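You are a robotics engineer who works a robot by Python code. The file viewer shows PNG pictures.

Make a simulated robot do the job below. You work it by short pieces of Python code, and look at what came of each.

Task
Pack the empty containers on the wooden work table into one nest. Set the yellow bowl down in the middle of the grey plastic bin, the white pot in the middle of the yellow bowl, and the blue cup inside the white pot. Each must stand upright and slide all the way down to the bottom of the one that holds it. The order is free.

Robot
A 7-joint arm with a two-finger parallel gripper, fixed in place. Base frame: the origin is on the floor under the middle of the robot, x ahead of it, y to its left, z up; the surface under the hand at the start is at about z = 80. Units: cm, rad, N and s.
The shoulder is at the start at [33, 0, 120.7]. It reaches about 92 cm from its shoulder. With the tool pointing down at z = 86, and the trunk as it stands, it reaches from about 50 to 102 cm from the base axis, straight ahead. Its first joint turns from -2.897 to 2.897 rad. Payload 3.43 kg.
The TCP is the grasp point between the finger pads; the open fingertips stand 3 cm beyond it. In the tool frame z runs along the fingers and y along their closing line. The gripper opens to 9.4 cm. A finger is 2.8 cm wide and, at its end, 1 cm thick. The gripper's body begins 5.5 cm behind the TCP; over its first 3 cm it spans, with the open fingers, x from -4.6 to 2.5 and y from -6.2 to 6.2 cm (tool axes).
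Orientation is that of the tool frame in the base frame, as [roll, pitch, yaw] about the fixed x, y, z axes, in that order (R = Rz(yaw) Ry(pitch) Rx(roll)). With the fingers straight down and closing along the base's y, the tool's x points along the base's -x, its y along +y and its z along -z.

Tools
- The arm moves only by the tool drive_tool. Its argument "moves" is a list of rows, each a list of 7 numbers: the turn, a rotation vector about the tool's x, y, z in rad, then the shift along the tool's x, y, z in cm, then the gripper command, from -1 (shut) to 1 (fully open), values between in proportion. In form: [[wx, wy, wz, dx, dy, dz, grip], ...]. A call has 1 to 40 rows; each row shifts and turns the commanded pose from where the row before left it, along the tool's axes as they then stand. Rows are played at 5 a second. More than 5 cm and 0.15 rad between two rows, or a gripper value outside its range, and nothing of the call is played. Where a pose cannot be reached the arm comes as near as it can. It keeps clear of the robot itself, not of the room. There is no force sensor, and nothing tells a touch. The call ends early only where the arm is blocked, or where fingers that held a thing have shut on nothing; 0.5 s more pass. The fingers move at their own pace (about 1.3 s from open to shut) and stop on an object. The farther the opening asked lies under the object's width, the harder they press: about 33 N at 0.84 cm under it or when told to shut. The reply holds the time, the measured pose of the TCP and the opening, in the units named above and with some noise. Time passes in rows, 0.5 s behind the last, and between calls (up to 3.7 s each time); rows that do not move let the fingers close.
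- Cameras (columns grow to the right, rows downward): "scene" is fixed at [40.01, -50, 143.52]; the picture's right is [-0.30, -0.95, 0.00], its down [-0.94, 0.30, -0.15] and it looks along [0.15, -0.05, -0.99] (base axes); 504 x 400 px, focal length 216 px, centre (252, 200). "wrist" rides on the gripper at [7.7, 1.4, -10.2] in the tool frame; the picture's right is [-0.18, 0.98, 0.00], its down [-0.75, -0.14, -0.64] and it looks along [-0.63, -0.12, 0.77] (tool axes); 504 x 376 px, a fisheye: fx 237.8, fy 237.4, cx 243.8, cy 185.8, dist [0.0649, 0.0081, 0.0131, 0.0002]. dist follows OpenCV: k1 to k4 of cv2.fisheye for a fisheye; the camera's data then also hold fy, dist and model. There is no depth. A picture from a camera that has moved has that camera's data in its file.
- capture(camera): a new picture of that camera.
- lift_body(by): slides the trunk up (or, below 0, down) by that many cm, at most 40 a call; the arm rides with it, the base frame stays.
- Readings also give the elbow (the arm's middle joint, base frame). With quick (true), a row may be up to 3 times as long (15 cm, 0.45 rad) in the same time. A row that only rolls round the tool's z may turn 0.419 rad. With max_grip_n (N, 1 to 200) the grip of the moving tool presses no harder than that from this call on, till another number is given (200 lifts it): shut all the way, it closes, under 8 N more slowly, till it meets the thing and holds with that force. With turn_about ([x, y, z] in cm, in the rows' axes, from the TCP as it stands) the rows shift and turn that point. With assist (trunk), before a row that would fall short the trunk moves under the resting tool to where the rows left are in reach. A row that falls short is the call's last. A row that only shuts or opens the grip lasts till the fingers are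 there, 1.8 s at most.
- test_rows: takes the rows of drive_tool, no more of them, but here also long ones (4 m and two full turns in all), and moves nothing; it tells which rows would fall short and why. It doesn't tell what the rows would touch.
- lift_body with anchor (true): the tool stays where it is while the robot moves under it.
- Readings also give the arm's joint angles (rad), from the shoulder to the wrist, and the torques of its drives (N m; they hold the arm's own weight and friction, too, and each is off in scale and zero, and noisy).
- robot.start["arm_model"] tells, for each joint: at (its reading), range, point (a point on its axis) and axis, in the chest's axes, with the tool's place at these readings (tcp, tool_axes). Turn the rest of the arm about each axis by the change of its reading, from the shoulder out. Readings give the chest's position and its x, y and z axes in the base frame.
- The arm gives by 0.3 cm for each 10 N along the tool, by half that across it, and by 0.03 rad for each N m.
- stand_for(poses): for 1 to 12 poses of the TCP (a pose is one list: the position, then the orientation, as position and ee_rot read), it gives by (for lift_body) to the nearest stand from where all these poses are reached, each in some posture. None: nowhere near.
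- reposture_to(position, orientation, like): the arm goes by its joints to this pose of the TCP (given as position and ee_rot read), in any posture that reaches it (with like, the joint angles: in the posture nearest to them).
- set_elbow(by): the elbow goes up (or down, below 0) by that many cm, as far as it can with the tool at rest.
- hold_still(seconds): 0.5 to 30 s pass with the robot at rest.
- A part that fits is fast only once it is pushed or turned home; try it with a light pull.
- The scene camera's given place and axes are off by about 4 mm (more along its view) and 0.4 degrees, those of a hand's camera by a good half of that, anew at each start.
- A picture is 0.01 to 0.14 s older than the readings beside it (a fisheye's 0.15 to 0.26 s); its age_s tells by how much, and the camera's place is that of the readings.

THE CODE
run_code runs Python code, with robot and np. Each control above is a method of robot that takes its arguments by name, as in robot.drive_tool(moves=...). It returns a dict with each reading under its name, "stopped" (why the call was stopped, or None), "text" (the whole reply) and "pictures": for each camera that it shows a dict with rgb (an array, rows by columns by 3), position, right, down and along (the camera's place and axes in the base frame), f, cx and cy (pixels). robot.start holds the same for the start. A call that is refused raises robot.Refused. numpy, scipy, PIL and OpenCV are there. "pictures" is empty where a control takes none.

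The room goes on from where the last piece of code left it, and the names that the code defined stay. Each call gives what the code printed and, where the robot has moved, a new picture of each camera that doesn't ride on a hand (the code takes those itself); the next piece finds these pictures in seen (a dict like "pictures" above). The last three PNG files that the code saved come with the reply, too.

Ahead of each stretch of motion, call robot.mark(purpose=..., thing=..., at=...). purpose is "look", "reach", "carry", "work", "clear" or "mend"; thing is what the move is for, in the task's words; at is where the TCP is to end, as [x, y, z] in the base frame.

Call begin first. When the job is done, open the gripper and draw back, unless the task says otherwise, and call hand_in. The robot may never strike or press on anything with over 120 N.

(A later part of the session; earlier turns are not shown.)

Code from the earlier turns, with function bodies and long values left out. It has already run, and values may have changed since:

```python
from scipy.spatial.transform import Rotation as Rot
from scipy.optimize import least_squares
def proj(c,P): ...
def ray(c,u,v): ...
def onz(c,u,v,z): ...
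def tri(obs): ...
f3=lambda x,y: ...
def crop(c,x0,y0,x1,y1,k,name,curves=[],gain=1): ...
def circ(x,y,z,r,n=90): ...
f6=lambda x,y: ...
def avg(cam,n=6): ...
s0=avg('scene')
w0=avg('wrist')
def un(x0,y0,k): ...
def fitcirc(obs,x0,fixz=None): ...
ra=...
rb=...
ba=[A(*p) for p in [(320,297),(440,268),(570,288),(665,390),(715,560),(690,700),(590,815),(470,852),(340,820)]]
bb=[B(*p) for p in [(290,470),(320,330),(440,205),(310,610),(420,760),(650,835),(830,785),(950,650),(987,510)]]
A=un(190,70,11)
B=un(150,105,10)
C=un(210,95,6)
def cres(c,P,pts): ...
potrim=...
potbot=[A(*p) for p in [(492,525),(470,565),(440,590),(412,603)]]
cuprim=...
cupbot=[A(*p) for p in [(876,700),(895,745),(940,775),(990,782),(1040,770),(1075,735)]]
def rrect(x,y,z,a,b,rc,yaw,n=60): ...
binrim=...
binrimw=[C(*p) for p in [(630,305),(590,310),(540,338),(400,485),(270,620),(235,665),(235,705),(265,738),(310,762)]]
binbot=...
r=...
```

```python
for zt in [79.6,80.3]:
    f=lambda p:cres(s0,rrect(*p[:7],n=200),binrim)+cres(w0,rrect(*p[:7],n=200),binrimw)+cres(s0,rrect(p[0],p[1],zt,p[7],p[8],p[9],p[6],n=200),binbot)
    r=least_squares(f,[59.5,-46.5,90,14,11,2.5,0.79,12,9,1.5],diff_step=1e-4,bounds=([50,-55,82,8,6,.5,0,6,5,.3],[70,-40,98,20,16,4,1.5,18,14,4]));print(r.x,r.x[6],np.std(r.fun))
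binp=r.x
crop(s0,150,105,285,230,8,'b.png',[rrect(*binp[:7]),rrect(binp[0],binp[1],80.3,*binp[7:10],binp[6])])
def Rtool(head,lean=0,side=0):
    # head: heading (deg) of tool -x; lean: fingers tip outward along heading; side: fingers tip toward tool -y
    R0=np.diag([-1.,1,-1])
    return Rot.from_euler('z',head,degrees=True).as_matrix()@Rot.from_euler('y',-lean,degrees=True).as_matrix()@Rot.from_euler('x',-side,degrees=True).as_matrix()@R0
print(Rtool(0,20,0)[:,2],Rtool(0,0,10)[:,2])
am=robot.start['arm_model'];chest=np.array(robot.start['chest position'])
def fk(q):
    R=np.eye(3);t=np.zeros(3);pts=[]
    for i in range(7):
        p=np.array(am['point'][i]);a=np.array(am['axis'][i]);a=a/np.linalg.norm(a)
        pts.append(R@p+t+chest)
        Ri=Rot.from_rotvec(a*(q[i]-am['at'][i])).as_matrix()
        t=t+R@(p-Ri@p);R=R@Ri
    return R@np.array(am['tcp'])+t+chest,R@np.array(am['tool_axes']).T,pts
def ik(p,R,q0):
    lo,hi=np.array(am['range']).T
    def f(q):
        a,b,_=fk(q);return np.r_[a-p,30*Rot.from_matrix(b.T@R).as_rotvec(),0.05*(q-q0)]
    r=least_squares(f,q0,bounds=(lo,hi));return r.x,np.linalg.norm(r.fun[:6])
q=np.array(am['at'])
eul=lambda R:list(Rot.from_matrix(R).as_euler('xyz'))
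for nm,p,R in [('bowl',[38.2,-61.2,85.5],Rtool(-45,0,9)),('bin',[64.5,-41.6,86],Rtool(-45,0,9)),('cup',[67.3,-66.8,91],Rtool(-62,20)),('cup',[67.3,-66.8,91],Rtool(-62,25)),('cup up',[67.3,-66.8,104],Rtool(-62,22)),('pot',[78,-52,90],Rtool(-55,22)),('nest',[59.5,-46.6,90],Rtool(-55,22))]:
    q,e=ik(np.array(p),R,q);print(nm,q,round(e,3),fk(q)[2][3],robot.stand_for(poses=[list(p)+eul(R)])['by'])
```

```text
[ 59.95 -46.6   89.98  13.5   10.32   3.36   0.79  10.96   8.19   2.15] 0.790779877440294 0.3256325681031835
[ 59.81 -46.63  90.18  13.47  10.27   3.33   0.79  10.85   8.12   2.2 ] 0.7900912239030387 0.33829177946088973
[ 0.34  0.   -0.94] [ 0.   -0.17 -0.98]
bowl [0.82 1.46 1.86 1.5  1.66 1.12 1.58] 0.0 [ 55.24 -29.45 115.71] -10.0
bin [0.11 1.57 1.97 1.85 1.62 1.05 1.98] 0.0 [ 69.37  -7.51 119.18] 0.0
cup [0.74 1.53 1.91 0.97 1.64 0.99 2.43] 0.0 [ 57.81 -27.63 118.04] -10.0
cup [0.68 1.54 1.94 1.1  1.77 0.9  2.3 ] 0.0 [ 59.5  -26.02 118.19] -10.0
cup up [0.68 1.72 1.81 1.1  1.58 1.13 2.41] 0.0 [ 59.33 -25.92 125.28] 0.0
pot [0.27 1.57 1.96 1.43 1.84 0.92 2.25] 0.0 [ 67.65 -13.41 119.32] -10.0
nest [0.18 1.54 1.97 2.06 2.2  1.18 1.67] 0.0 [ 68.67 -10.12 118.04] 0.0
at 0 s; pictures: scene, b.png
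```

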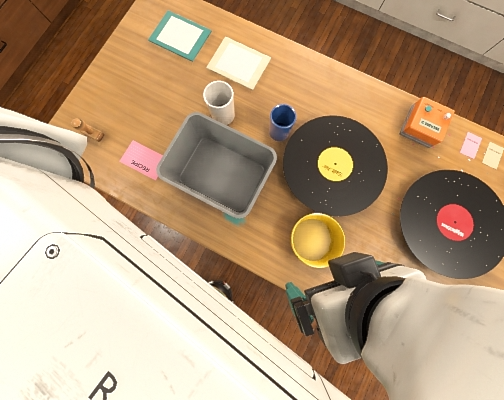

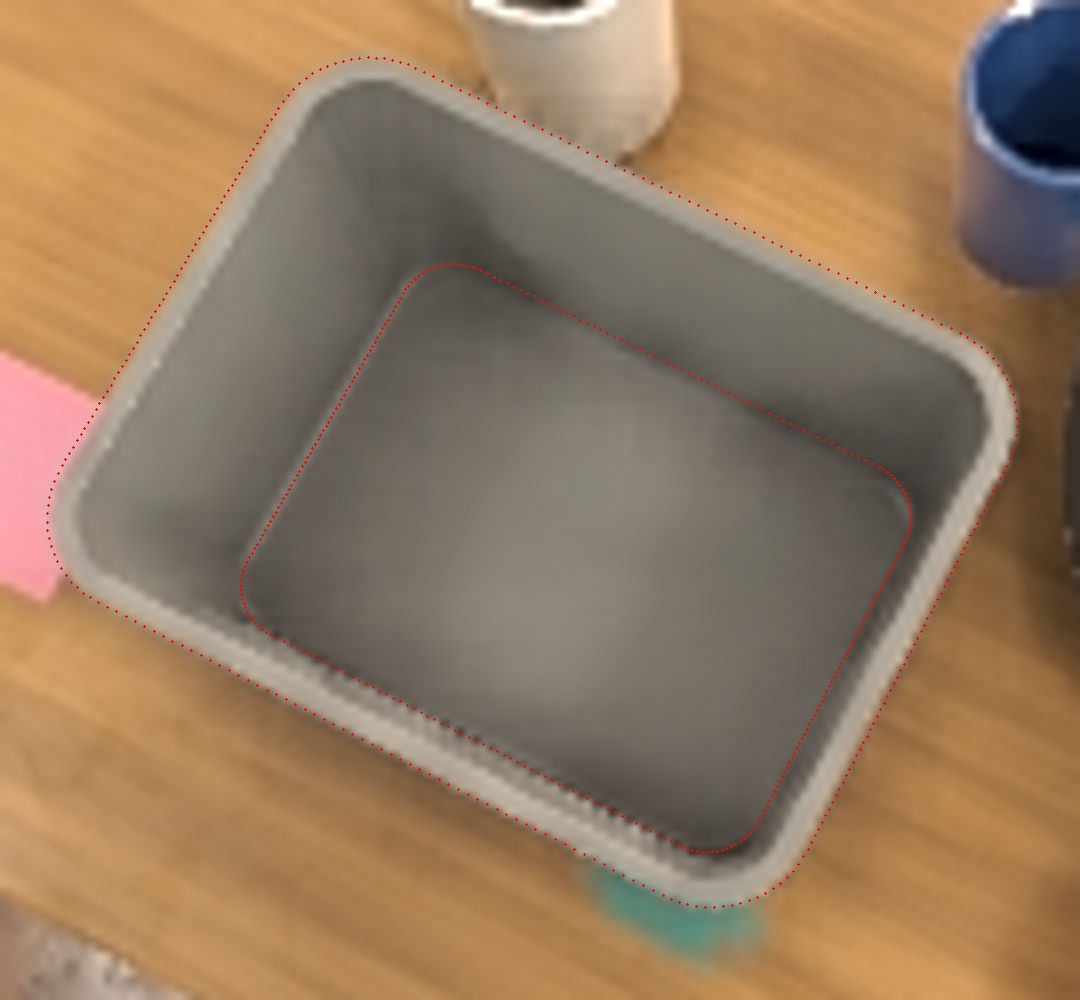

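```python
from scipy.spatial.transform import Slerp
from scipy.ndimage import gaussian_filter1d
cmd={'p':np.array(robot.start['position']),'R':Rot.from_euler('xyz',robot.start['ee_rot']).as_matrix(),'g':1.0}
gv=lambda gap:float(np.clip(gap/9.4*2-1,-1,1))
def plan(wps,step=3.5,rstep=0.11,blend=2.0,start=None,ease=True):
    st=start or cmd
    P=[st['p']];Rs=[st['R']];G=[st['g']]
    for p,R,g in wps:
        P.append(np.array(p,float));Rs.append(Rs[-1] if R is None else R);G.append(G[-1] if g is None else g)
    P=np.array(P);RR=Rot.from_matrix(np.array(Rs))
    L=[max(np.linalg.norm(P[i+1]-P[i])/step,(RR[i].inv()*RR[i+1]).magnitude()/rstep,1e-3) for i in range(len(P)-1)]
    T=np.r_[0,np.cumsum(L)];tt=np.linspace(0,T[-1],1001)
    D=np.array([np.interp(tt,T,P[:,k]) for k in range(3)]).T
    if blend>0 and len(P)>2:
        sg=blend/step/T[-1]*1000
        E=np.r_[2*D[0]-D[:0:-1],D,2*D[-1]-D[-2::-1]]
        D=gaussian_filter1d(E,sg,axis=0)[1000:2001];D[0]=P[0];D[-1]=P[-1]
    n=int(np.ceil(T[-1]+(1.6 if ease and T[-1]>1 else 0)))
    v=np.array([min(1,(i+1)/2.5,(n-i)/3) for i in range(n)]) if ease else np.ones(n)
    u=np.minimum(np.cumsum(v)/v.sum()*T[-1],T[-1])
    sl=Slerp(T,RR);rows=[];p0=P[0];R0=Rs[0]
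    for x in u:
        p=np.array([np.interp(x,tt,D[:,k]) for k in range(3)]);R=sl(x).as_matrix()
        rows.append([float(a) for a in np.r_[Rot.from_matrix(R0.T@R).as_rotvec(),R0.T@(p-p0),np.interp(x,T,G)]]);p0,R0=p,R
    return rows,{'p':P[-1],'R':Rs[-1],'g':G[-1]}
def go(wps,kw={},**k):
    global cmd,last
    rows,end=plan(wps,**k)
    last=robot.drive_tool(moves=rows,**kw);cmd=end
    Rm=Rot.from_euler('xyz',last['ee_rot']).as_matrix()
    print(len(rows),'rows; stopped',last['stopped'],'pos',last['position'],'err',np.array(last['position'])-end['p'],'roterr deg',np.degrees(Rot.from_matrix(end['R'].T@Rm).as_rotvec()),'gap',last['finger_gap'],'\n q',last['joint angles'],'tq',last['joint torques'],'elbow',last['elbow'],'chest',last['chest position'])
    return last
Rb=Rtool(-45,0,9)
route=[([38.8,-60.6,96],Rb,0),([38.2,-61.2,85.5],None,0),([38.2,-61.2,100],None,0),([64.9,-41.6,100],None,0),([64.9,-41.6,86],None,0),([64.9,-41.6,99],None,0),([66.3,-64.8,98],Rtool(-62,20),0),([67.3,-66.8,90.5],None,0),([67.3,-66.8,104],None,0),([78,-52,104],Rtool(-62,20),0),([78,-52,88],None,0),([78,-52,102],None,0),([59.5,-46,102],None,0),([59.5,-46,89],None,0)]
rows=[];st=cmd
for wp in route:
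    r_,st=plan([wp],step=20,rstep=1,start=st,ease=False);rows+=r_
print(len(rows),robot.test_rows(moves=rows)['text'])
```

```text
16 every row is in reach
at 0 s; pictures: scene
```

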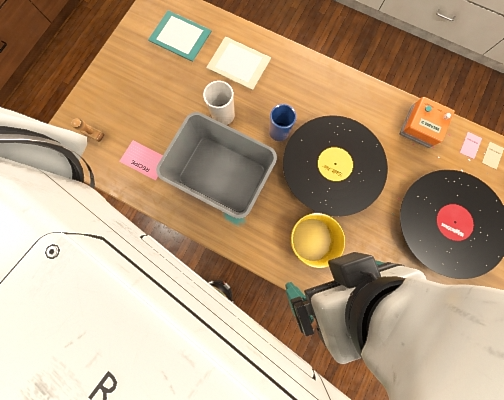

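```python
u45=np.array([1,1,0])/2**.5
gb=np.array([33.2,-66.1,86.0])+7.15*u45
robot.mark(purpose='reach',thing='yellow bowl',at=[float(x) for x in gb])
go([(gb-7.5*Rb[:,2],Rb,gv(3.6))])
s1=avg('scene');w1=avg('wrist')
crop(w1,0,0,504,376,3,'a.png',[circ(33.18,-66.2,84.88,7.25),circ(33.2,-66.2,79.2,6.02)])
crop(w1,60,0,340,240,5,'b.png')
```

```text
9 rows; stopped None pos [39.18, -60.28, 93.43] err [ 0.09 -0.07  0.02] roterr deg [ 0.14 -0.23 -0.01] gap 3.58 
 q [0.752, 1.532, 1.723, 1.611, 1.62, 1.262, 1.557] tq [-1.58, 22.95, -7.25, 0.06, 0.81, -0.05, 0.03] elbow [57.22, -28.0, 118.79] chest [32.9, -0.05, 120.72]
at 2 s; pictures: scene, a.png, b.png
```

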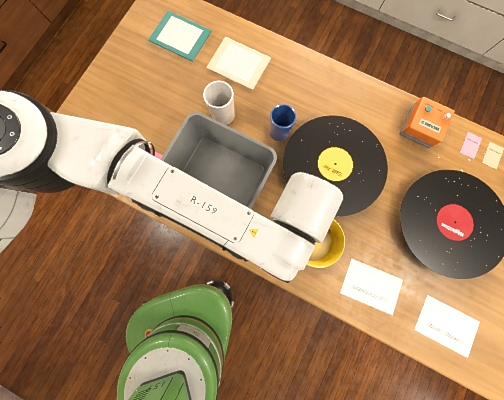

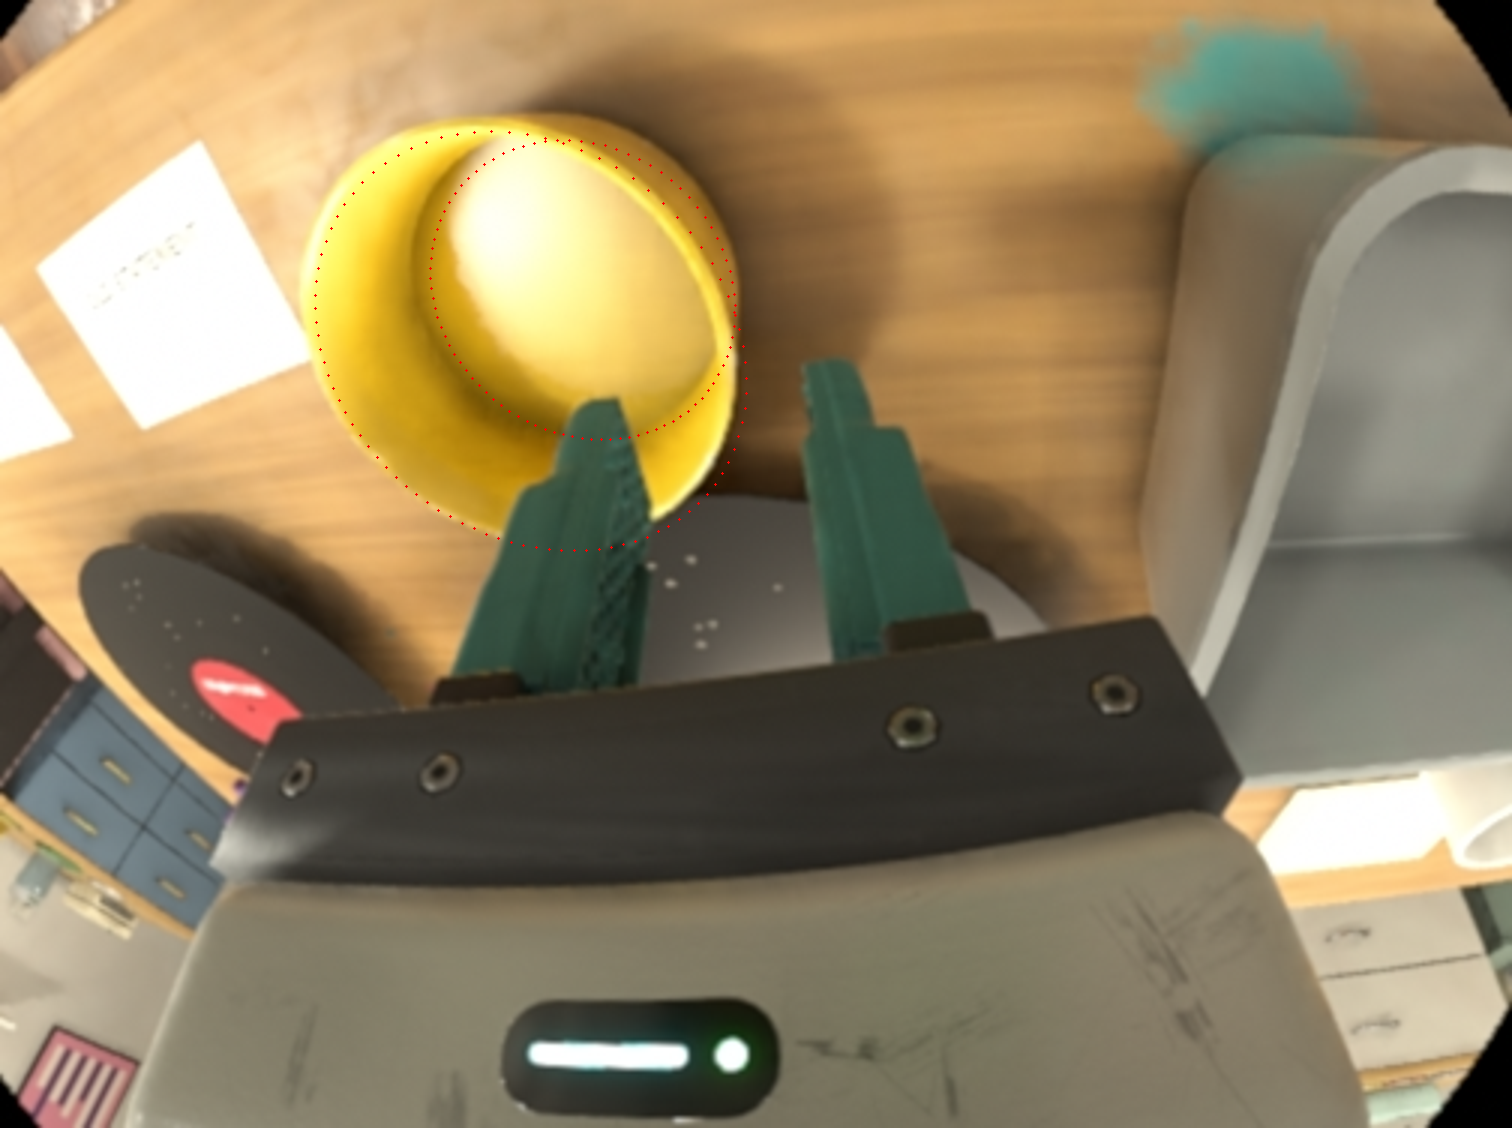

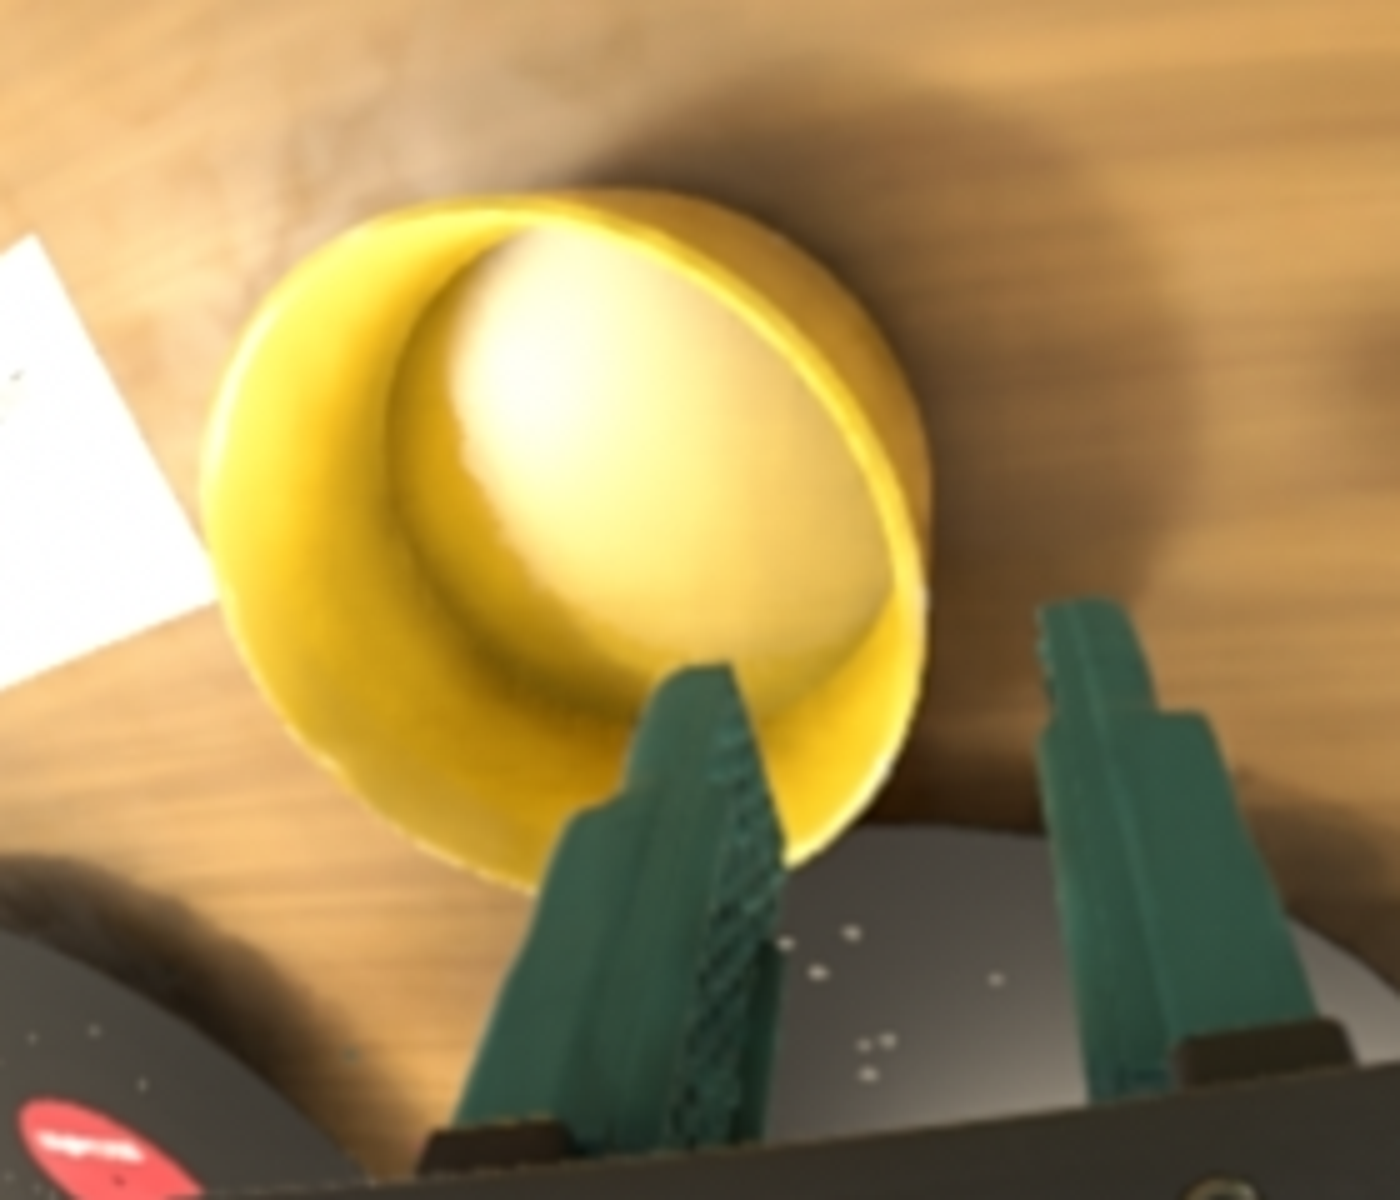

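```python
crop(s1,330,250,490,365,8,'a.png',gain=.85)
crop(w1,0,35,120,165,9,'b.png',gain=.85)
crop(w1,364,0,504,300,5,'c.png')
def speck(c,u,v,r=2):
    g=c['rgb'].astype(float).mean(2);x,y=int(round(u)),int(round(v))
    pa=g[y-r:y+r+1,x-r:x+r+1];j,i=np.unravel_index(pa.argmax(),pa.shape);x+=i-r;y+=j-r
    pa=g[y-2:y+3,x-2:x+3];pa=np.clip(pa-(np.median(pa)*.7+.3*pa.max()),0,None);yy,xx=np.mgrid[-2:3,-2:3]
    return (x+(pa*xx).sum()/pa.sum(),y+(pa*yy).sum()/pa.sum())
A=un(280,200,14);B=un(145,35,11);C=un(0,0,5);D=un(60,0,5)
pts=[]
for a,b,d in [(A(567,34),B(492,1122),D(851,933)),(A(646,62),B(403,1083),None),(A(637,4),B(406,1138),D(818,971)),(f6(1136,771),C(883,762),D(868,1074)),(f6(1034,794),C(998,748),D(996,979)),(f6(969,481),C(1050,1026),None)]:
    o=[('s0',speck(s0,*a)),('w0',speck(w0,*b))]+([('w1',speck(w1,*d))] if d else [])
    pts.append(o);print(tri([(globals()[n],*u) for n,u in o]))
```

```text
(array([ 42.5 , -71.04,  82.62]), [array([-0.13,  0.36]), array([-0.48, -0.52]), array([1.36, 1.12])])
(array([ 41.56, -72.41,  82.63]), [array([-0.19,  0.05]), array([-0.24,  0.08])])
(array([ 42.54, -72.68,  82.64]), [array([0.12, 0.5 ]), array([-0.38, -0.31]), array([1.67, 0.82])])
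(array([ 45.49, -74.99,  82.6 ]), [array([0.12, 0.48]), array([-0.45, -0.01]), array([1.4 , 0.32])])
(array([ 45.93, -70.  ,  82.42]), [array([0.13, 0.27]), array([-0.26, -0.05]), array([1.02, 0.18])])
(array([ 62.07, -72.42,  82.02]), [array([-0.07,  0.03]), array([-0.07,  0.01])])
at 2 s; pictures: a.png, b.png, c.png
```

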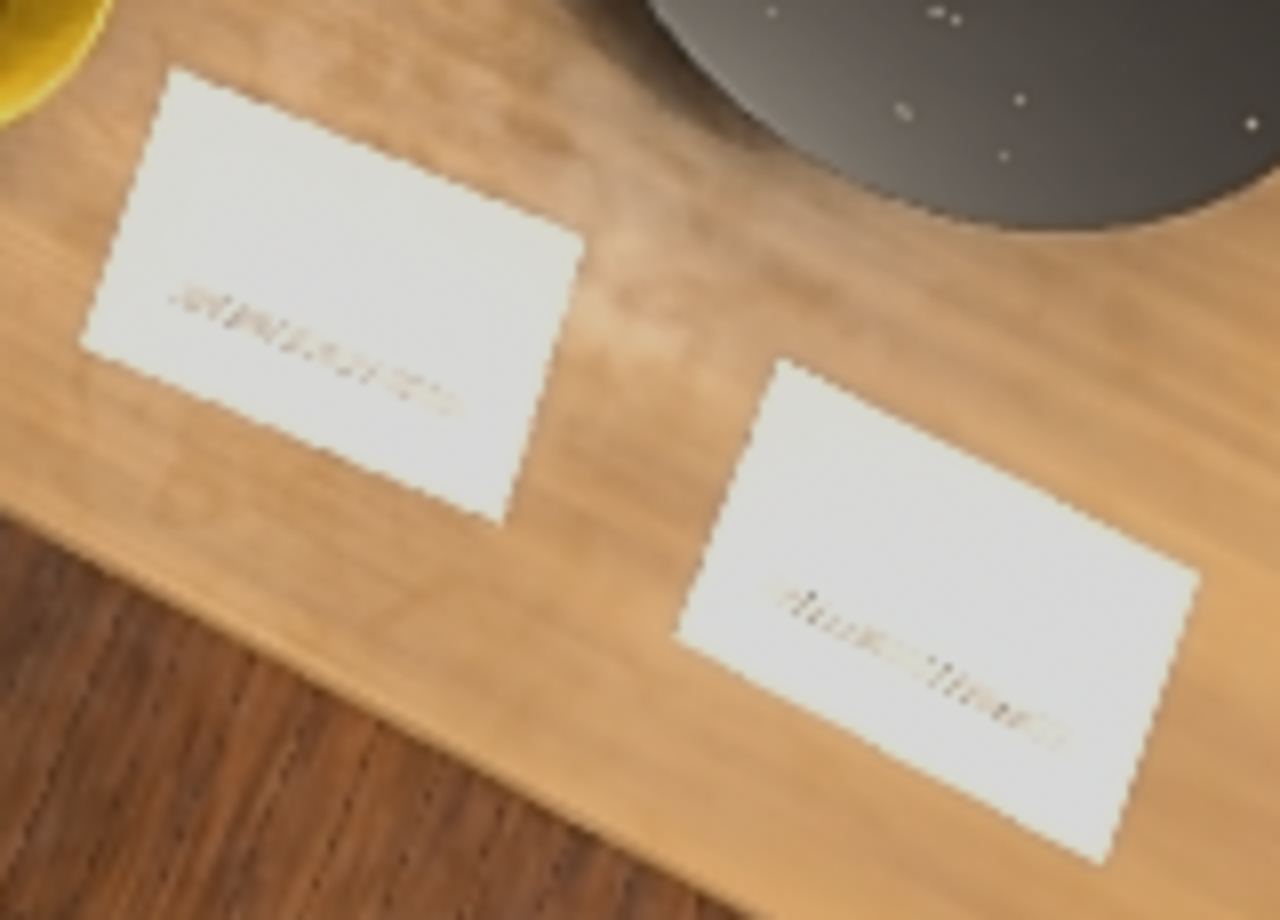

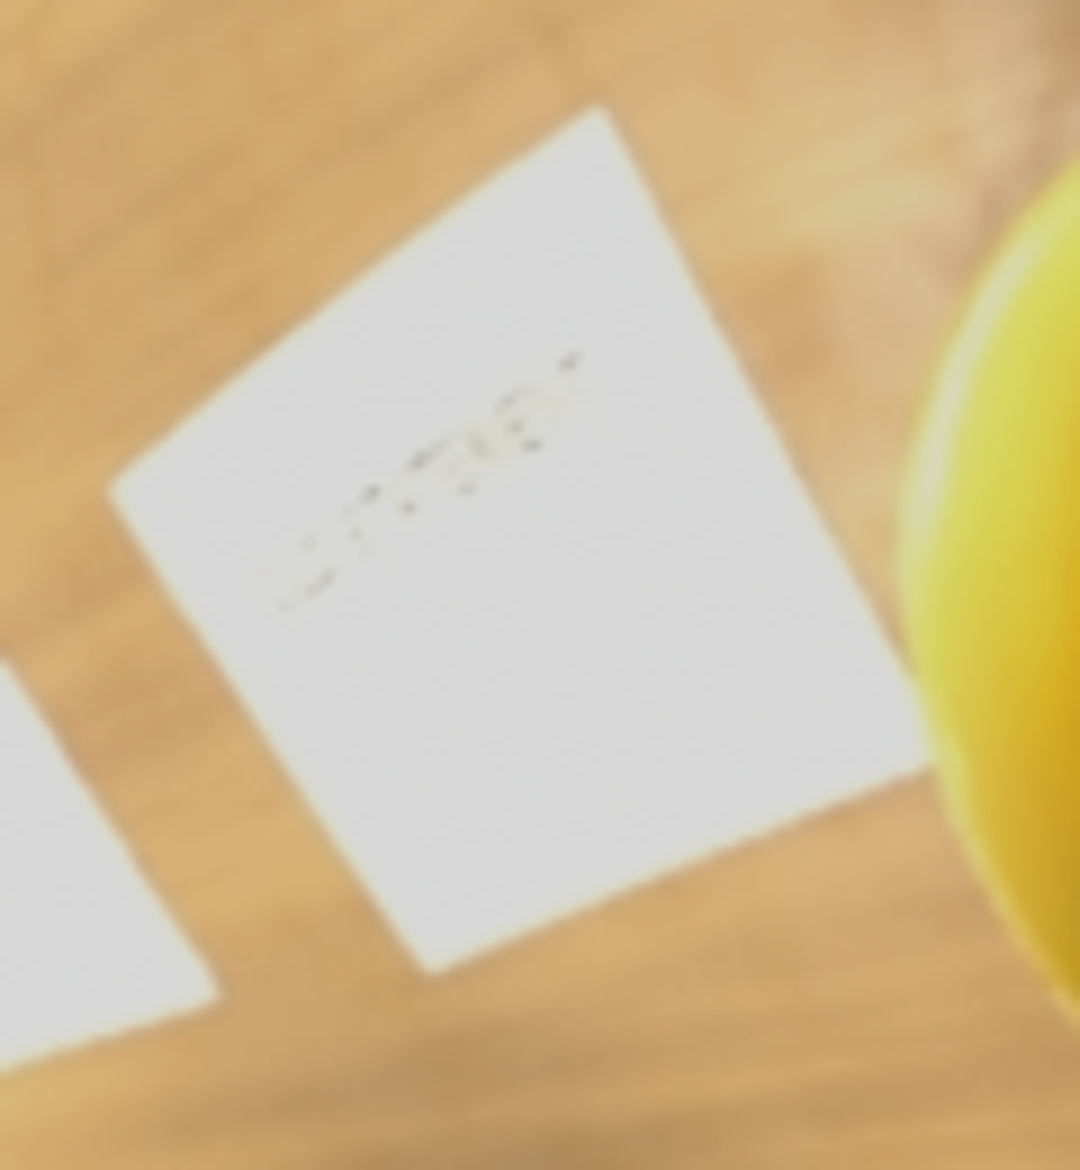

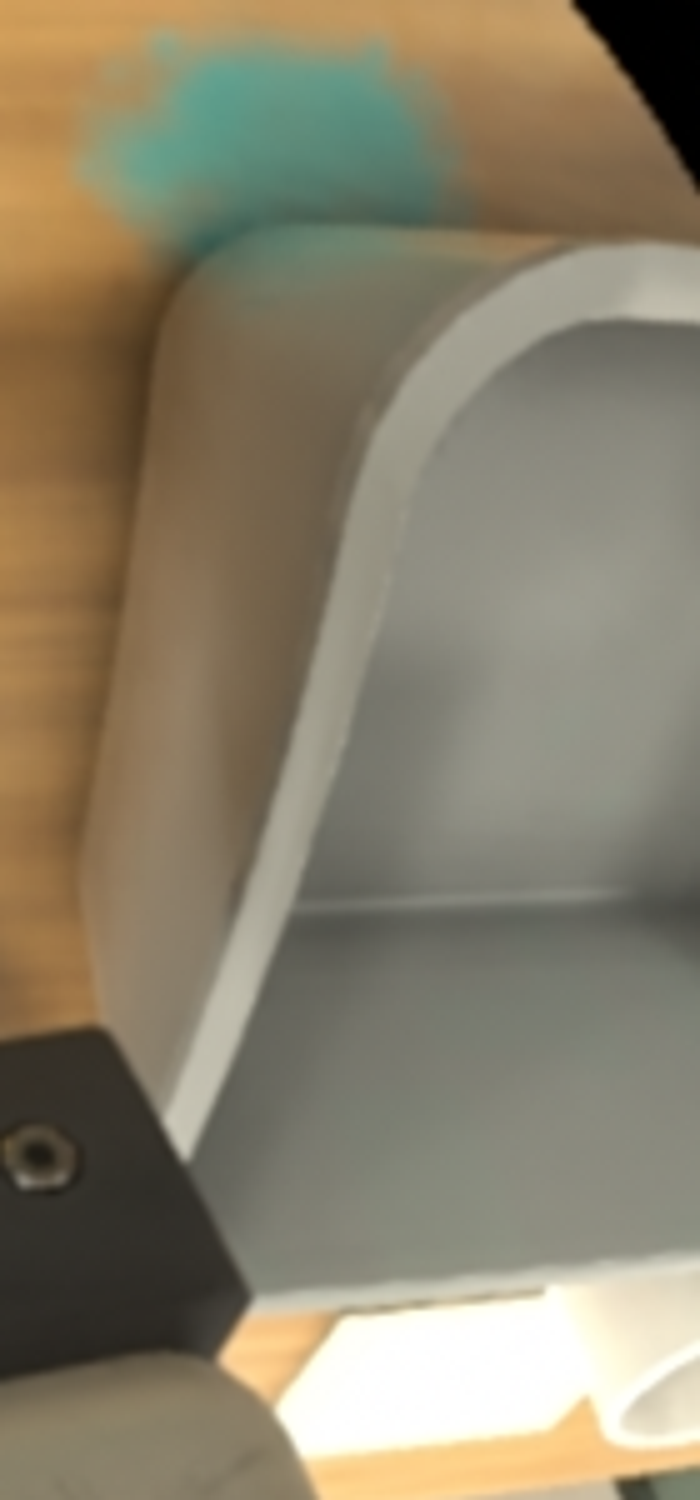

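```python
A=un(330,250,8);B=un(0,35,9);C=un(0,0,5);D=un(60,0,5);E=un(364,0,5)
tpts=[[('s0',A(171,66)),('w0',C(724,253))],
      [('s0',A(586,238)),('w0',C(367,106)),('w1',B(431,979))],
      [('s0',A(502,526)),('w1',B(105,489))],
      [('s0',A(80,345)),('w1',B(602,99))],
      [('s0',A(779,356)),('w0',C(214,14)),('w1',B(223,996))]]
pts.append([('s0',f3(1365,666)),('w0',C(138,533)),('w1',D(120,1181))])
cams={'s0':s0,'w0':w0,'w1':w1}
par=dict(zt=79.8,bx=33.2,by=-66.1,bz=85.5,br=7.2,bbr=6.6,nx=59.9,ny=-46.6,nz=90,na=13.5,nb=10.3,nr=3.3,nyaw=.79,fa=10.9,fb=8.15,fr=2.2,
  px=78.5,py=-52.4,pz=90,pr=4.18,pbr=3.8,cx=67.6,cy=-67.5,cz=89.2,cr=3.55,cbr=3.1)
curves={'bowlrim':lambda p:circ(p['bx'],p['by'],p['bz'],p['br'],360),'bowlbot':lambda p:circ(p['bx'],p['by'],p['zt'],p['bbr'],360),
 'binrim':lambda p:rrect(p['nx'],p['ny'],p['nz'],p['na'],p['nb'],p['nr'],p['nyaw'],90),'binbot':lambda p:rrect(p['nx'],p['ny'],p['zt']+.4,p['fa'],p['fb'],p['fr'],p['nyaw'],90),
 'potrim':lambda p:circ(p['px'],p['py'],p['pz'],p['pr'],360),'potbot':lambda p:circ(p['px'],p['py'],p['zt'],p['pbr'],360),
 'cuprim':lambda p:circ(p['cx'],p['cy'],p['cz'],p['cr'],360),'cupbot':lambda p:circ(p['cx'],p['cy'],p['zt'],p['cbr'],360)}
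cobs=[('bowlrim','s0',ra),('bowlrim','w0',rb),
 ('bowlrim','w1',[D(*p) for p in [(200,490),(215,390),(270,290),(350,230),(520,207),(620,228),(720,282),(820,370),(890,480),(927,600),(915,720),(870,805),(800,862),(520,893),(420,843),(320,762),(245,660)]]),
 ('bowlbot','w1',[D(*p) for p in [(660,190),(740,212),(820,270),(890,360),(925,445)]]),
 ('binrim','s0',binrim),('binrim','w0',binrimw),('binbot','s0',binbot),
 ('binrim','w1',[E(*p) for p in [(690,245),(620,242),(540,264),(460,322),(395,395),(358,480),(320,640),(260,860),(170,1105),(300,1310),(500,1293),(680,1275)]]),
 ('potrim','s0',potrim),('potbot','s0',potbot),('cuprim','s0',cuprim),('cupbot','s0',cupbot),
 ('potrim','w1',[E(*p) for p in [(606,1428),(630,1446),(680,1443)]])]
def adj(c,d):
    c=dict(c);M=np.c_[c['right'],c['down'],c['along']];U,_,V=np.linalg.svd(M);M=U@V
    c['position']=c['position']+M@d[:3];M=M@Rot.from_rotvec(np.radians(d[3:6])).as_matrix()
    c['right'],c['down'],c['along']=M.T;return c
def cres(c,P,u):
    q=proj(c,P);N=len(q);u=np.array(u);i=((q[None]-u[:,None])**2).sum(2).argmin(1)
    t=q[(i+1)%N]-q[i-1];n=np.c_[t[:,1],-t[:,0]];n/=np.linalg.norm(n,axis=1)[:,None]
    return list(((u-q[i])*n).sum(1))
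extra=[]
def bundle():
    global par,cal,cc
    ks=list(par);wn=[n for n in cams if n[0]=='w']
    P0=[tri([(cams[n],*u) for n,u in o])[0] for o in pts];T0=[tri([(cams[n],*u) for n,u in o])[0][:2] for o in tpts]
    x0=np.r_[[par[k] for k in ks],np.zeros(12+6*len(wn)),np.ravel(P0),np.ravel(T0)];K=len(ks);K2=K+12+6*len(wn)
    def getc(x):
        return {n:(adj(c,x[K:K+6]) if n[0]=='s' else adj(c,x[K+6:K+12]+x[K+12+6*wn.index(n):][:6])) for n,c in cams.items()}
    def f(x,verbose=False):
        p=dict(zip(ks,x));c=getc(x)
        r=list(x[K:K+6]/[.3,.3,.5,.3,.3,.3])+list(x[K+6:K+12]/[.17,.17,.3,.17,.17,.17])+list(x[K+12:K2]/np.tile([.03,.03,.03,.05,.05,.05],len(wn)))
        for nm,cn,u in cobs:
            e=np.array(cres(c[cn],curves[nm](p),u));r+=list(e/.6)
            if verbose: print(nm,cn,round(e.mean(),2),round(e.std(),2),end=' | ')
        PP=list(x[K2:K2+3*len(pts)].reshape(-1,3))+[np.r_[t,p['zt']+.05] for t in x[K2+3*len(pts):].reshape(-1,2)]
        for P,o in zip(PP,pts+tpts):
            for n,u in o: r+=list((proj(c[n],P)[0]-u)/.35)
        for g in extra: r+=list(g(p,c))
        return np.array(r)
    r=least_squares(f,x0,loss='soft_l1',x_scale=1,jac=lambda x:np.array([(f(x+1e-3*e)-f0)/1e-3 for f0 in [f(x)] for e in np.eye(len(x))]).T,max_nfev=25)
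    sd=np.sqrt(np.diag(np.linalg.pinv(r.jac.T@r.jac)));par=dict(zip(ks,r.x));cal=r.x[K:K+12];cc=getc(r.x);f(r.x,True)
    print('\n',' '.join(f'{k}={par[k]:.2f}±{s_:.2f}' for k,s_ in zip(ks,sd)));print('cal',cal,'rms',np.sqrt(np.mean(r.fun**2)))
bundle()
```

```text
bowlrim s0 -0.29 0.23 | bowlrim w0 -0.24 0.32 | bowlrim w1 0.5 0.81 | bowlbot w1 -0.05 0.66 | binrim s0 -0.09 0.39 | binrim w0 -0.45 0.34 | binbot s0 -0.0 0.31 | binrim w1 0.26 0.38 | potrim s0 -0.1 0.17 | potbot s0 0.0 0.08 | cuprim s0 -0.01 0.23 | cupbot s0 -0.0 0.11 | potrim w1 0.34 0.27 | 
 zt=80.16±0.27 bx=33.24±0.12 by=-65.62±0.11 bz=85.62±0.26 br=7.06±0.04 bbr=6.37±0.07 nx=59.52±0.22 ny=-46.31±0.19 nz=90.68±0.26 na=13.17±0.12 nb=10.08±0.08 nr=3.09±0.10 nyaw=0.79±0.00 fa=10.74±0.12 fb=8.03±0.10 fr=2.19±0.37 px=77.97±0.38 py=-52.01±0.20 pz=90.22±0.30 pr=4.08±0.06 pbr=3.73±0.18 cx=67.20±0.34 cy=-66.91±0.23 cz=89.41±0.58 cr=3.50±0.07 cbr=3.06±0.22
cal [-0.24  0.12  0.38 -0.09 -0.09  0.04  0.35  0.1   0.08 -0.13  0.09  0.08] rms 0.696526293624304
at 2 s; pictures: none, as the robot has not moved
```

```python
def intool(c,r):
    R=Rot.from_euler('xyz',r['ee_rot']).as_matrix();d=dict(c);d['position']=R.T@(c['position']-r['position'])
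    for k in['right','down','along']: d[k]=R.T@c[k]
    return d
t0=intool(w0,robot.start);t1=intool(w1,last);print(t0['position'],t1['position'],t0['along'],t1['along'])
wt=dict(t0)
for k in['position','right','down','along']: wt[k]=(t0[k]+t1[k])/2
def fing(gap): return [np.array([[x,sg*gap/2,z] for x,z in [(1.4,3),(0,3),(-1.4,3),(1.4,2),(1.4,1),(1.4,0),(1.4,-2),(1.4,-4),(-1.4,2),(-1.4,1),(-1.4,0)]]) for sg in(1,-1)]
a=adj(wt,cal[6:]);a['rgb']=w0['rgb'];crop(a,110,100,370,240,6,'a.png',fing(9.42),gain=1.3)
a['rgb']=w1['rgb'];crop(a,150,105,320,240,9,'b.png',fing(3.58),gain=1.5)
```

```text
[  7.61   1.5  -10.29] [  7.74   1.36 -10.05] [-0.63 -0.12  0.77] [-0.63 -0.12  0.77]
at 2 s; pictures: a.png, b.png
```

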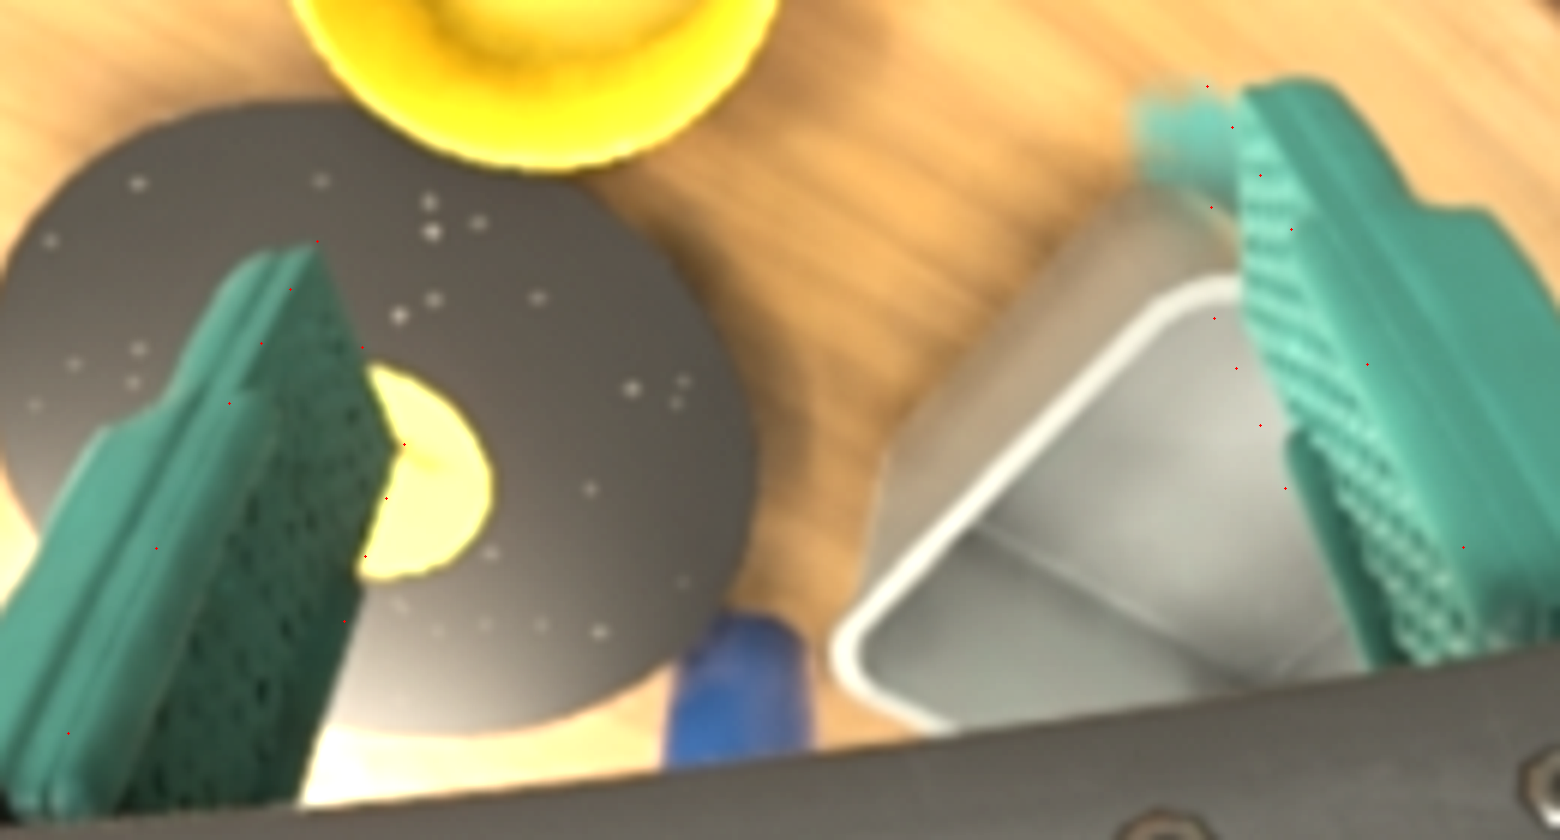

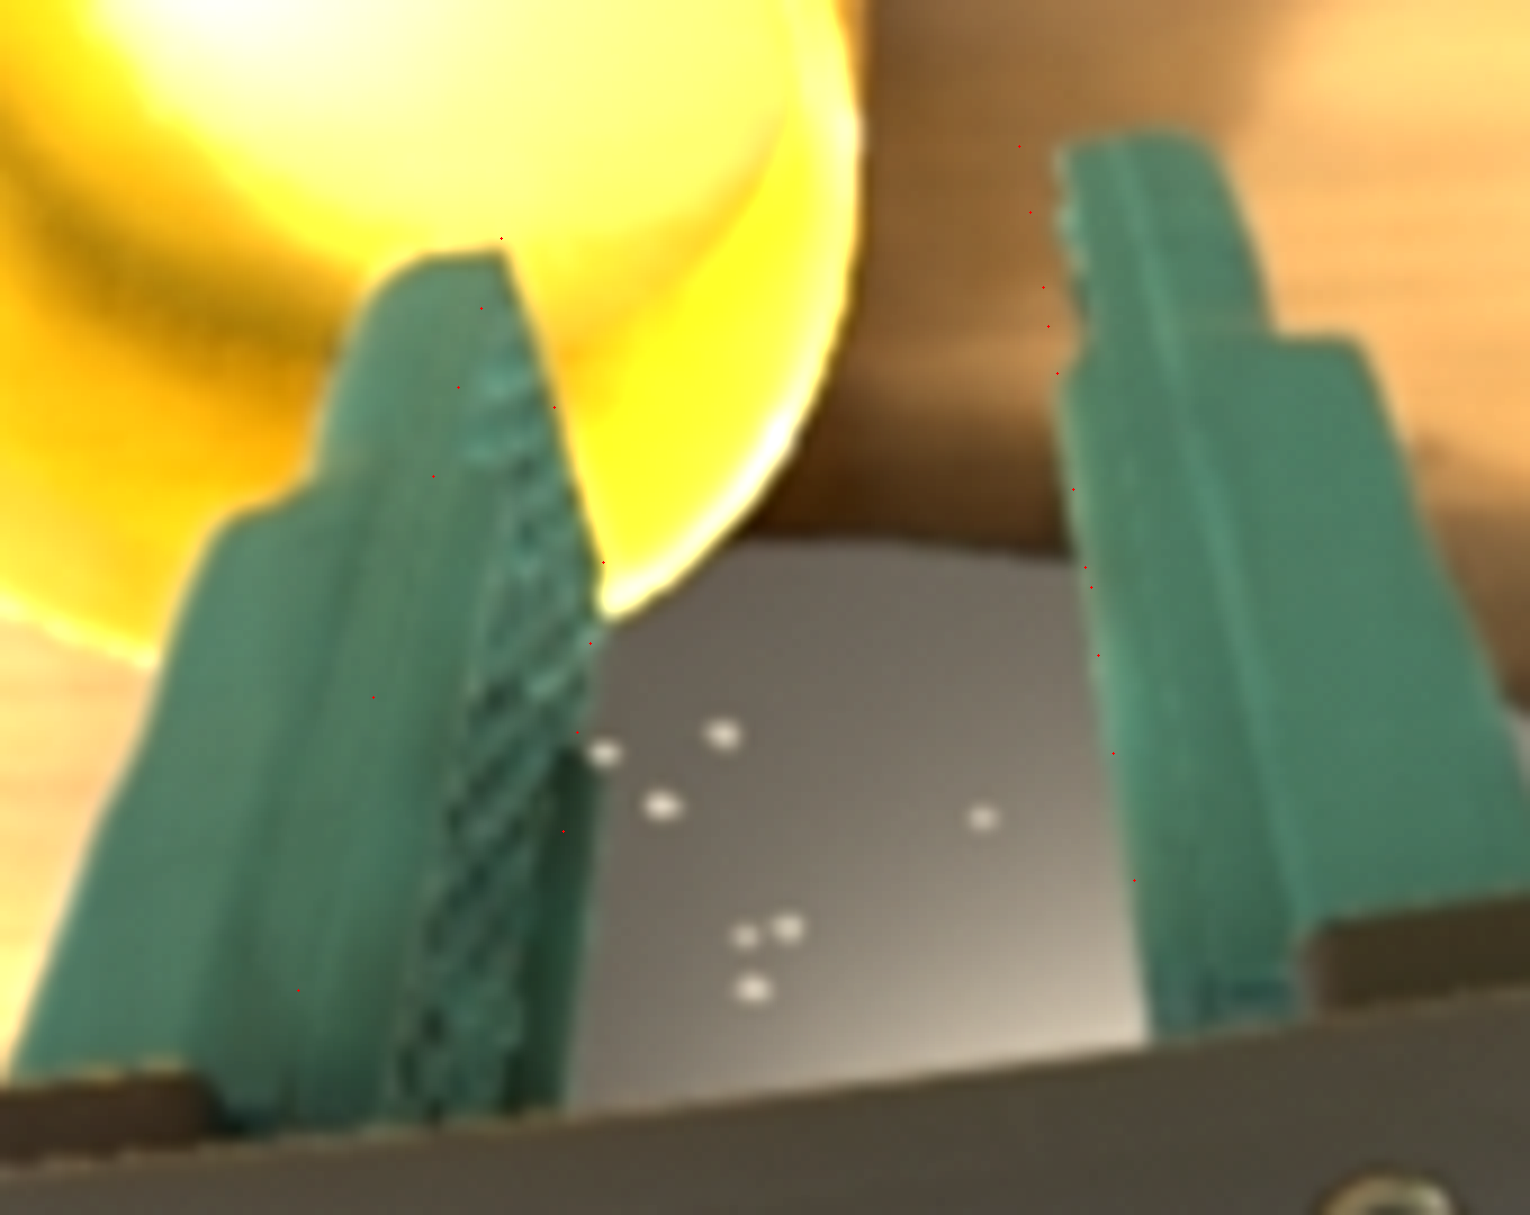

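```python
A=un(110,100,6);B=un(150,105,9)
fobs=[((1,-1,9.42),A(316,243)),((-1,-1,9.42),A(400,455)),((1,1,9.42),A(1236,88)),((-1,1,9.42),A(1243,322)),((1,-1,3.58),B(507,247)),((-1,-1,3.58),B(606,580)),((1,1,3.58),B(1055,146))]
par.update(dg=0.1,fw=1.4,fz=3.0)
def fres(p,c,x=None):
    # the mount error of the wrist camera, read back from an adjusted view
    M0=np.c_[w0['right'],w0['down'],w0['along']];a=c['w0'];M1=np.c_[a['right'],a['down'],a['along']]
    d=np.r_[M0.T@(a['position']-w0['position']),np.degrees(Rot.from_matrix(M0.T@M1).as_rotvec())]
    ct=adj(wt,d);r=[(p['fw']-1.4)/.05,(p['fz']-3)/.08,p['dg']/.15]
    for (sx,sy,g),u in fobs: r+=list((proj(ct,[sx*p['fw'],sy*(g/2+p['dg']),p['fz']])[0]-u)/1.0)
    return r
extra=[fres];bundle()
Rb=Rtool(-45,0,7)
bc=np.array([par['bx'],par['by'],par['bz']])
gb=bc+(par['br']-0.15)*u45-0.7*Rb[:,2];print(gb)
robot.mark(purpose='reach',thing='yellow bowl',at=[float(x) for x in gb])
rows,end=plan([(gb,Rb,None)],step=2.5)
rows.append([0,0,0,0,0,0,-1]);end['g']=-1
last=robot.drive_tool(moves=rows);cmd=end;print(last['text'])
w2=avg('wrist');r2=last
crop(adj(w2,cal[6:]),0,0,504,376,3,'a.png',[curves['bowlrim'](par),curves['binrim'](par)])
```

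```text
bowlrim s0 -0.29 0.23 | bowlrim w0 -0.24 0.32 | bowlrim w1 0.52 0.82 | bowlbot w1 -0.06 0.68 | binrim s0 -0.09 0.38 | binrim w0 -0.43 0.32 | binbot s0 0.0 0.31 | binrim w1 0.25 0.38 | potrim s0 -0.09 0.17 | potbot s0 0.0 0.09 | cuprim s0 -0.01 0.23 | cupbot s0 -0.0 0.11 | potrim w1 0.31 0.26 | 
 zt=80.09±0.18 bx=33.17±0.07 by=-65.73±0.08 bz=85.56±0.15 br=7.03±0.04 bbr=6.34±0.07 nx=59.36±0.18 ny=-46.49±0.13 nz=90.60±0.17 na=13.12±0.11 nb=10.04±0.08 nr=3.09±0.11 nyaw=0.79±0.00 fa=10.70±0.12 fb=8.00±0.10 fr=2.17±0.37 px=77.73±0.34 py=-52.17±0.16 pz=90.14±0.22 pr=4.07±0.06 pbr=3.71±0.18 cx=67.02±0.32 cy=-67.02±0.21 cz=89.31±0.55 cr=3.49±0.07 cbr=3.05±0.22 dg=0.10±0.04 fw=1.41±0.03 fz=2.98±0.08
cal [-0.1   0.15  0.64 -0.13 -0.05  0.04  0.21  0.07  0.25 -0.05  0.09  0.08] rms 0.6864726564469859
[ 38.1  -60.8   86.25]
time_s: 5.0
position: [38.11, -60.85, 86.42]
ee_rot: [-3.016, -0.004, 2.357]
finger_gap: 0.68
joint angles: [0.82, 1.442, 1.805, 1.506, 1.686, 1.206, 1.571]
joint torques: [-2.03, 22.77, -6.2, -0.16, 0.79, -0.02, 0.13]
elbow: [55.15, -29.42, 115.14]
joints allow a turn about the tool's z of: [1.396, -4.712]
trunk travel left (down, up): [-40.2, 20.8]
chest position: [32.89, -0.05, 120.72]
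chest axes: [[1.0, 0.0, -0.0001], [0.0, 1.0, 0.0001], [0.0001, -0.0001, 1.0]]
at 5 s; pictures: scene, a.png
```

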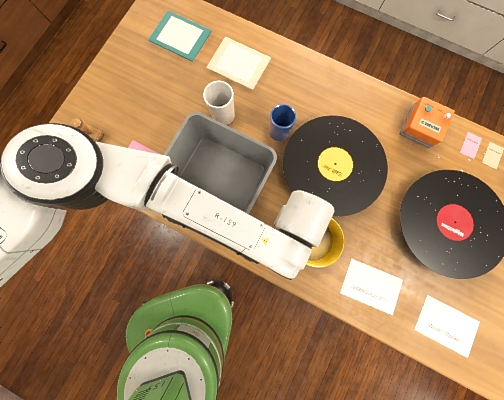

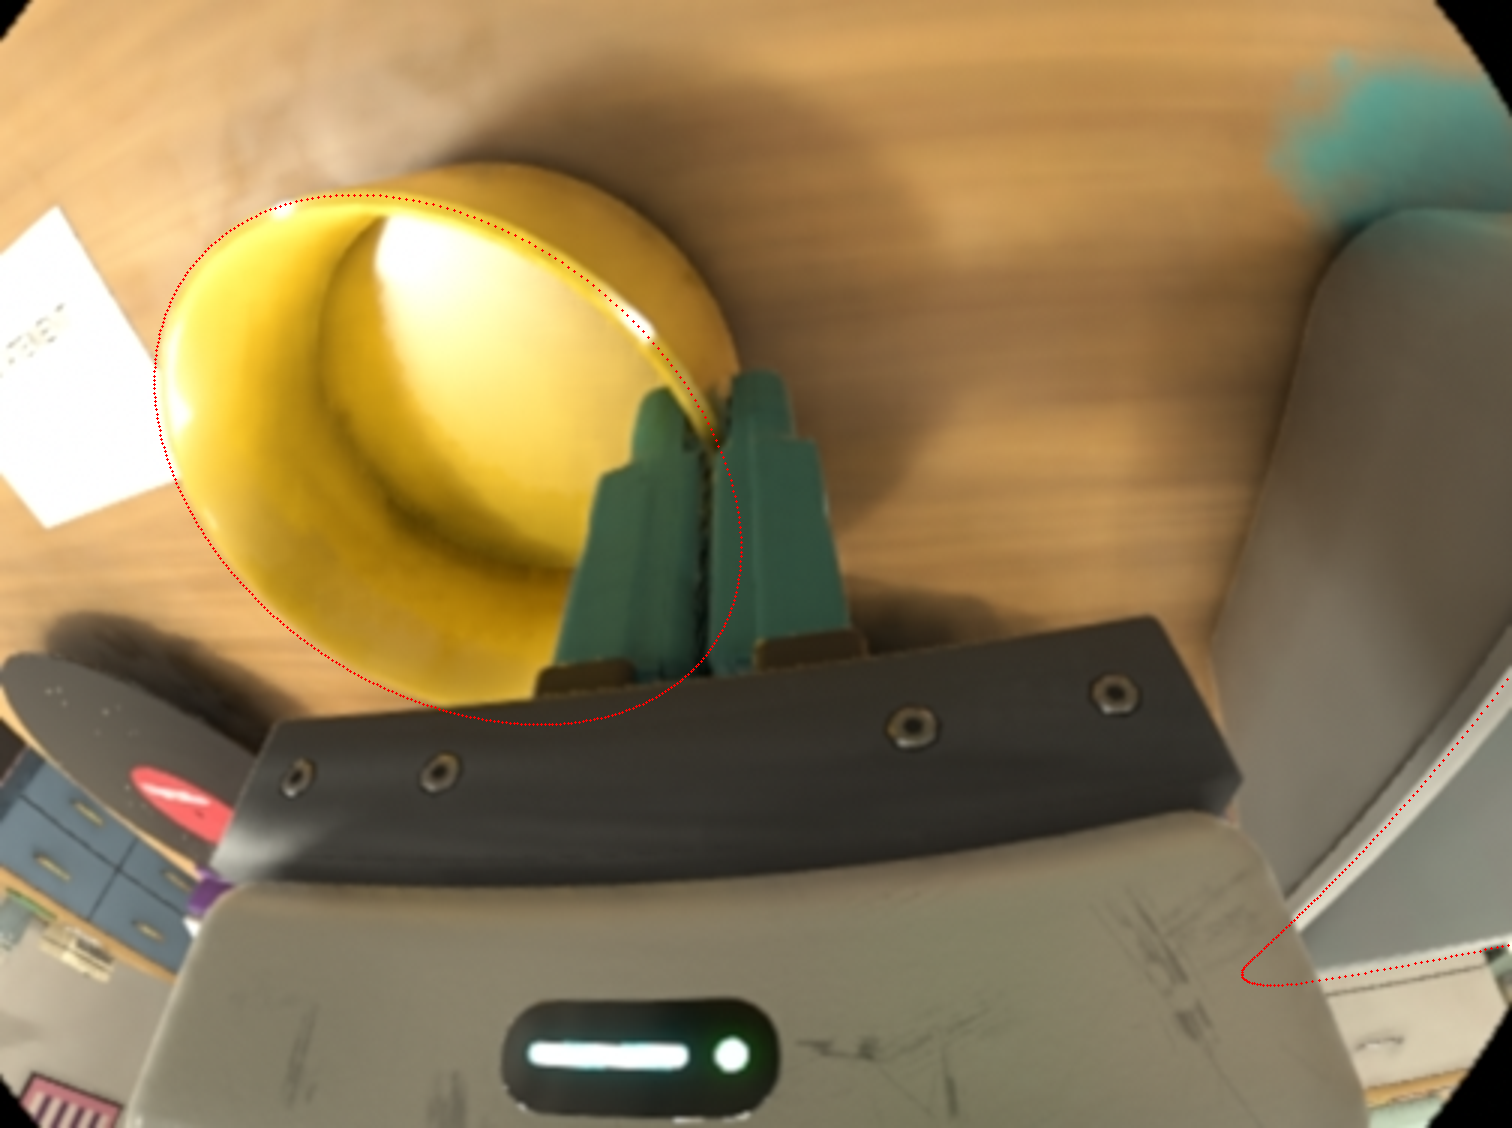

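```python
dn=np.array([par['nx']-par['bx'],par['ny']-par['by'],0])
tgt=gb+dn+[0,0,0.4]
robot.mark(purpose='carry',thing='yellow bowl',at=[float(x) for x in tgt])
go([(gb+[0,0,7],None,None),(gb+0.17*dn+[0,0,14.5],None,None),(gb+0.9*dn+[0,0,14.5],None,None),(gb+dn+[0,0,12.5],None,None)],step=3.2)
w3=avg('wrist');r3=last
crop(adj(w3,cal[6:]),0,0,504,376,3,'a.png',[curves['bowlrim'](par)+dn+[0,0,12.5],curves['binrim'](par),curves['binbot'](par),curves['potrim'](par),curves['cuprim'](par)])
```

```text
16 rows; stopped stopped in row 7: the held thing left the tool; the commanded pose is now the measured one pos [44.16, -56.35, 100.67] err [-20.13 -14.79   1.92] roterr deg [ 0.02 -0.06 -0.04] gap 0.0 
 q [0.595, 1.656, 1.641, 1.758, 1.499, 1.363, 1.581] tq [-2.22, 21.6, -7.52, -0.82, 0.67, 0.02, 0.09] elbow [61.58, -23.81, 123.64] chest [32.89, -0.07, 120.72]
at 7 s; pictures: scene, a.png
```

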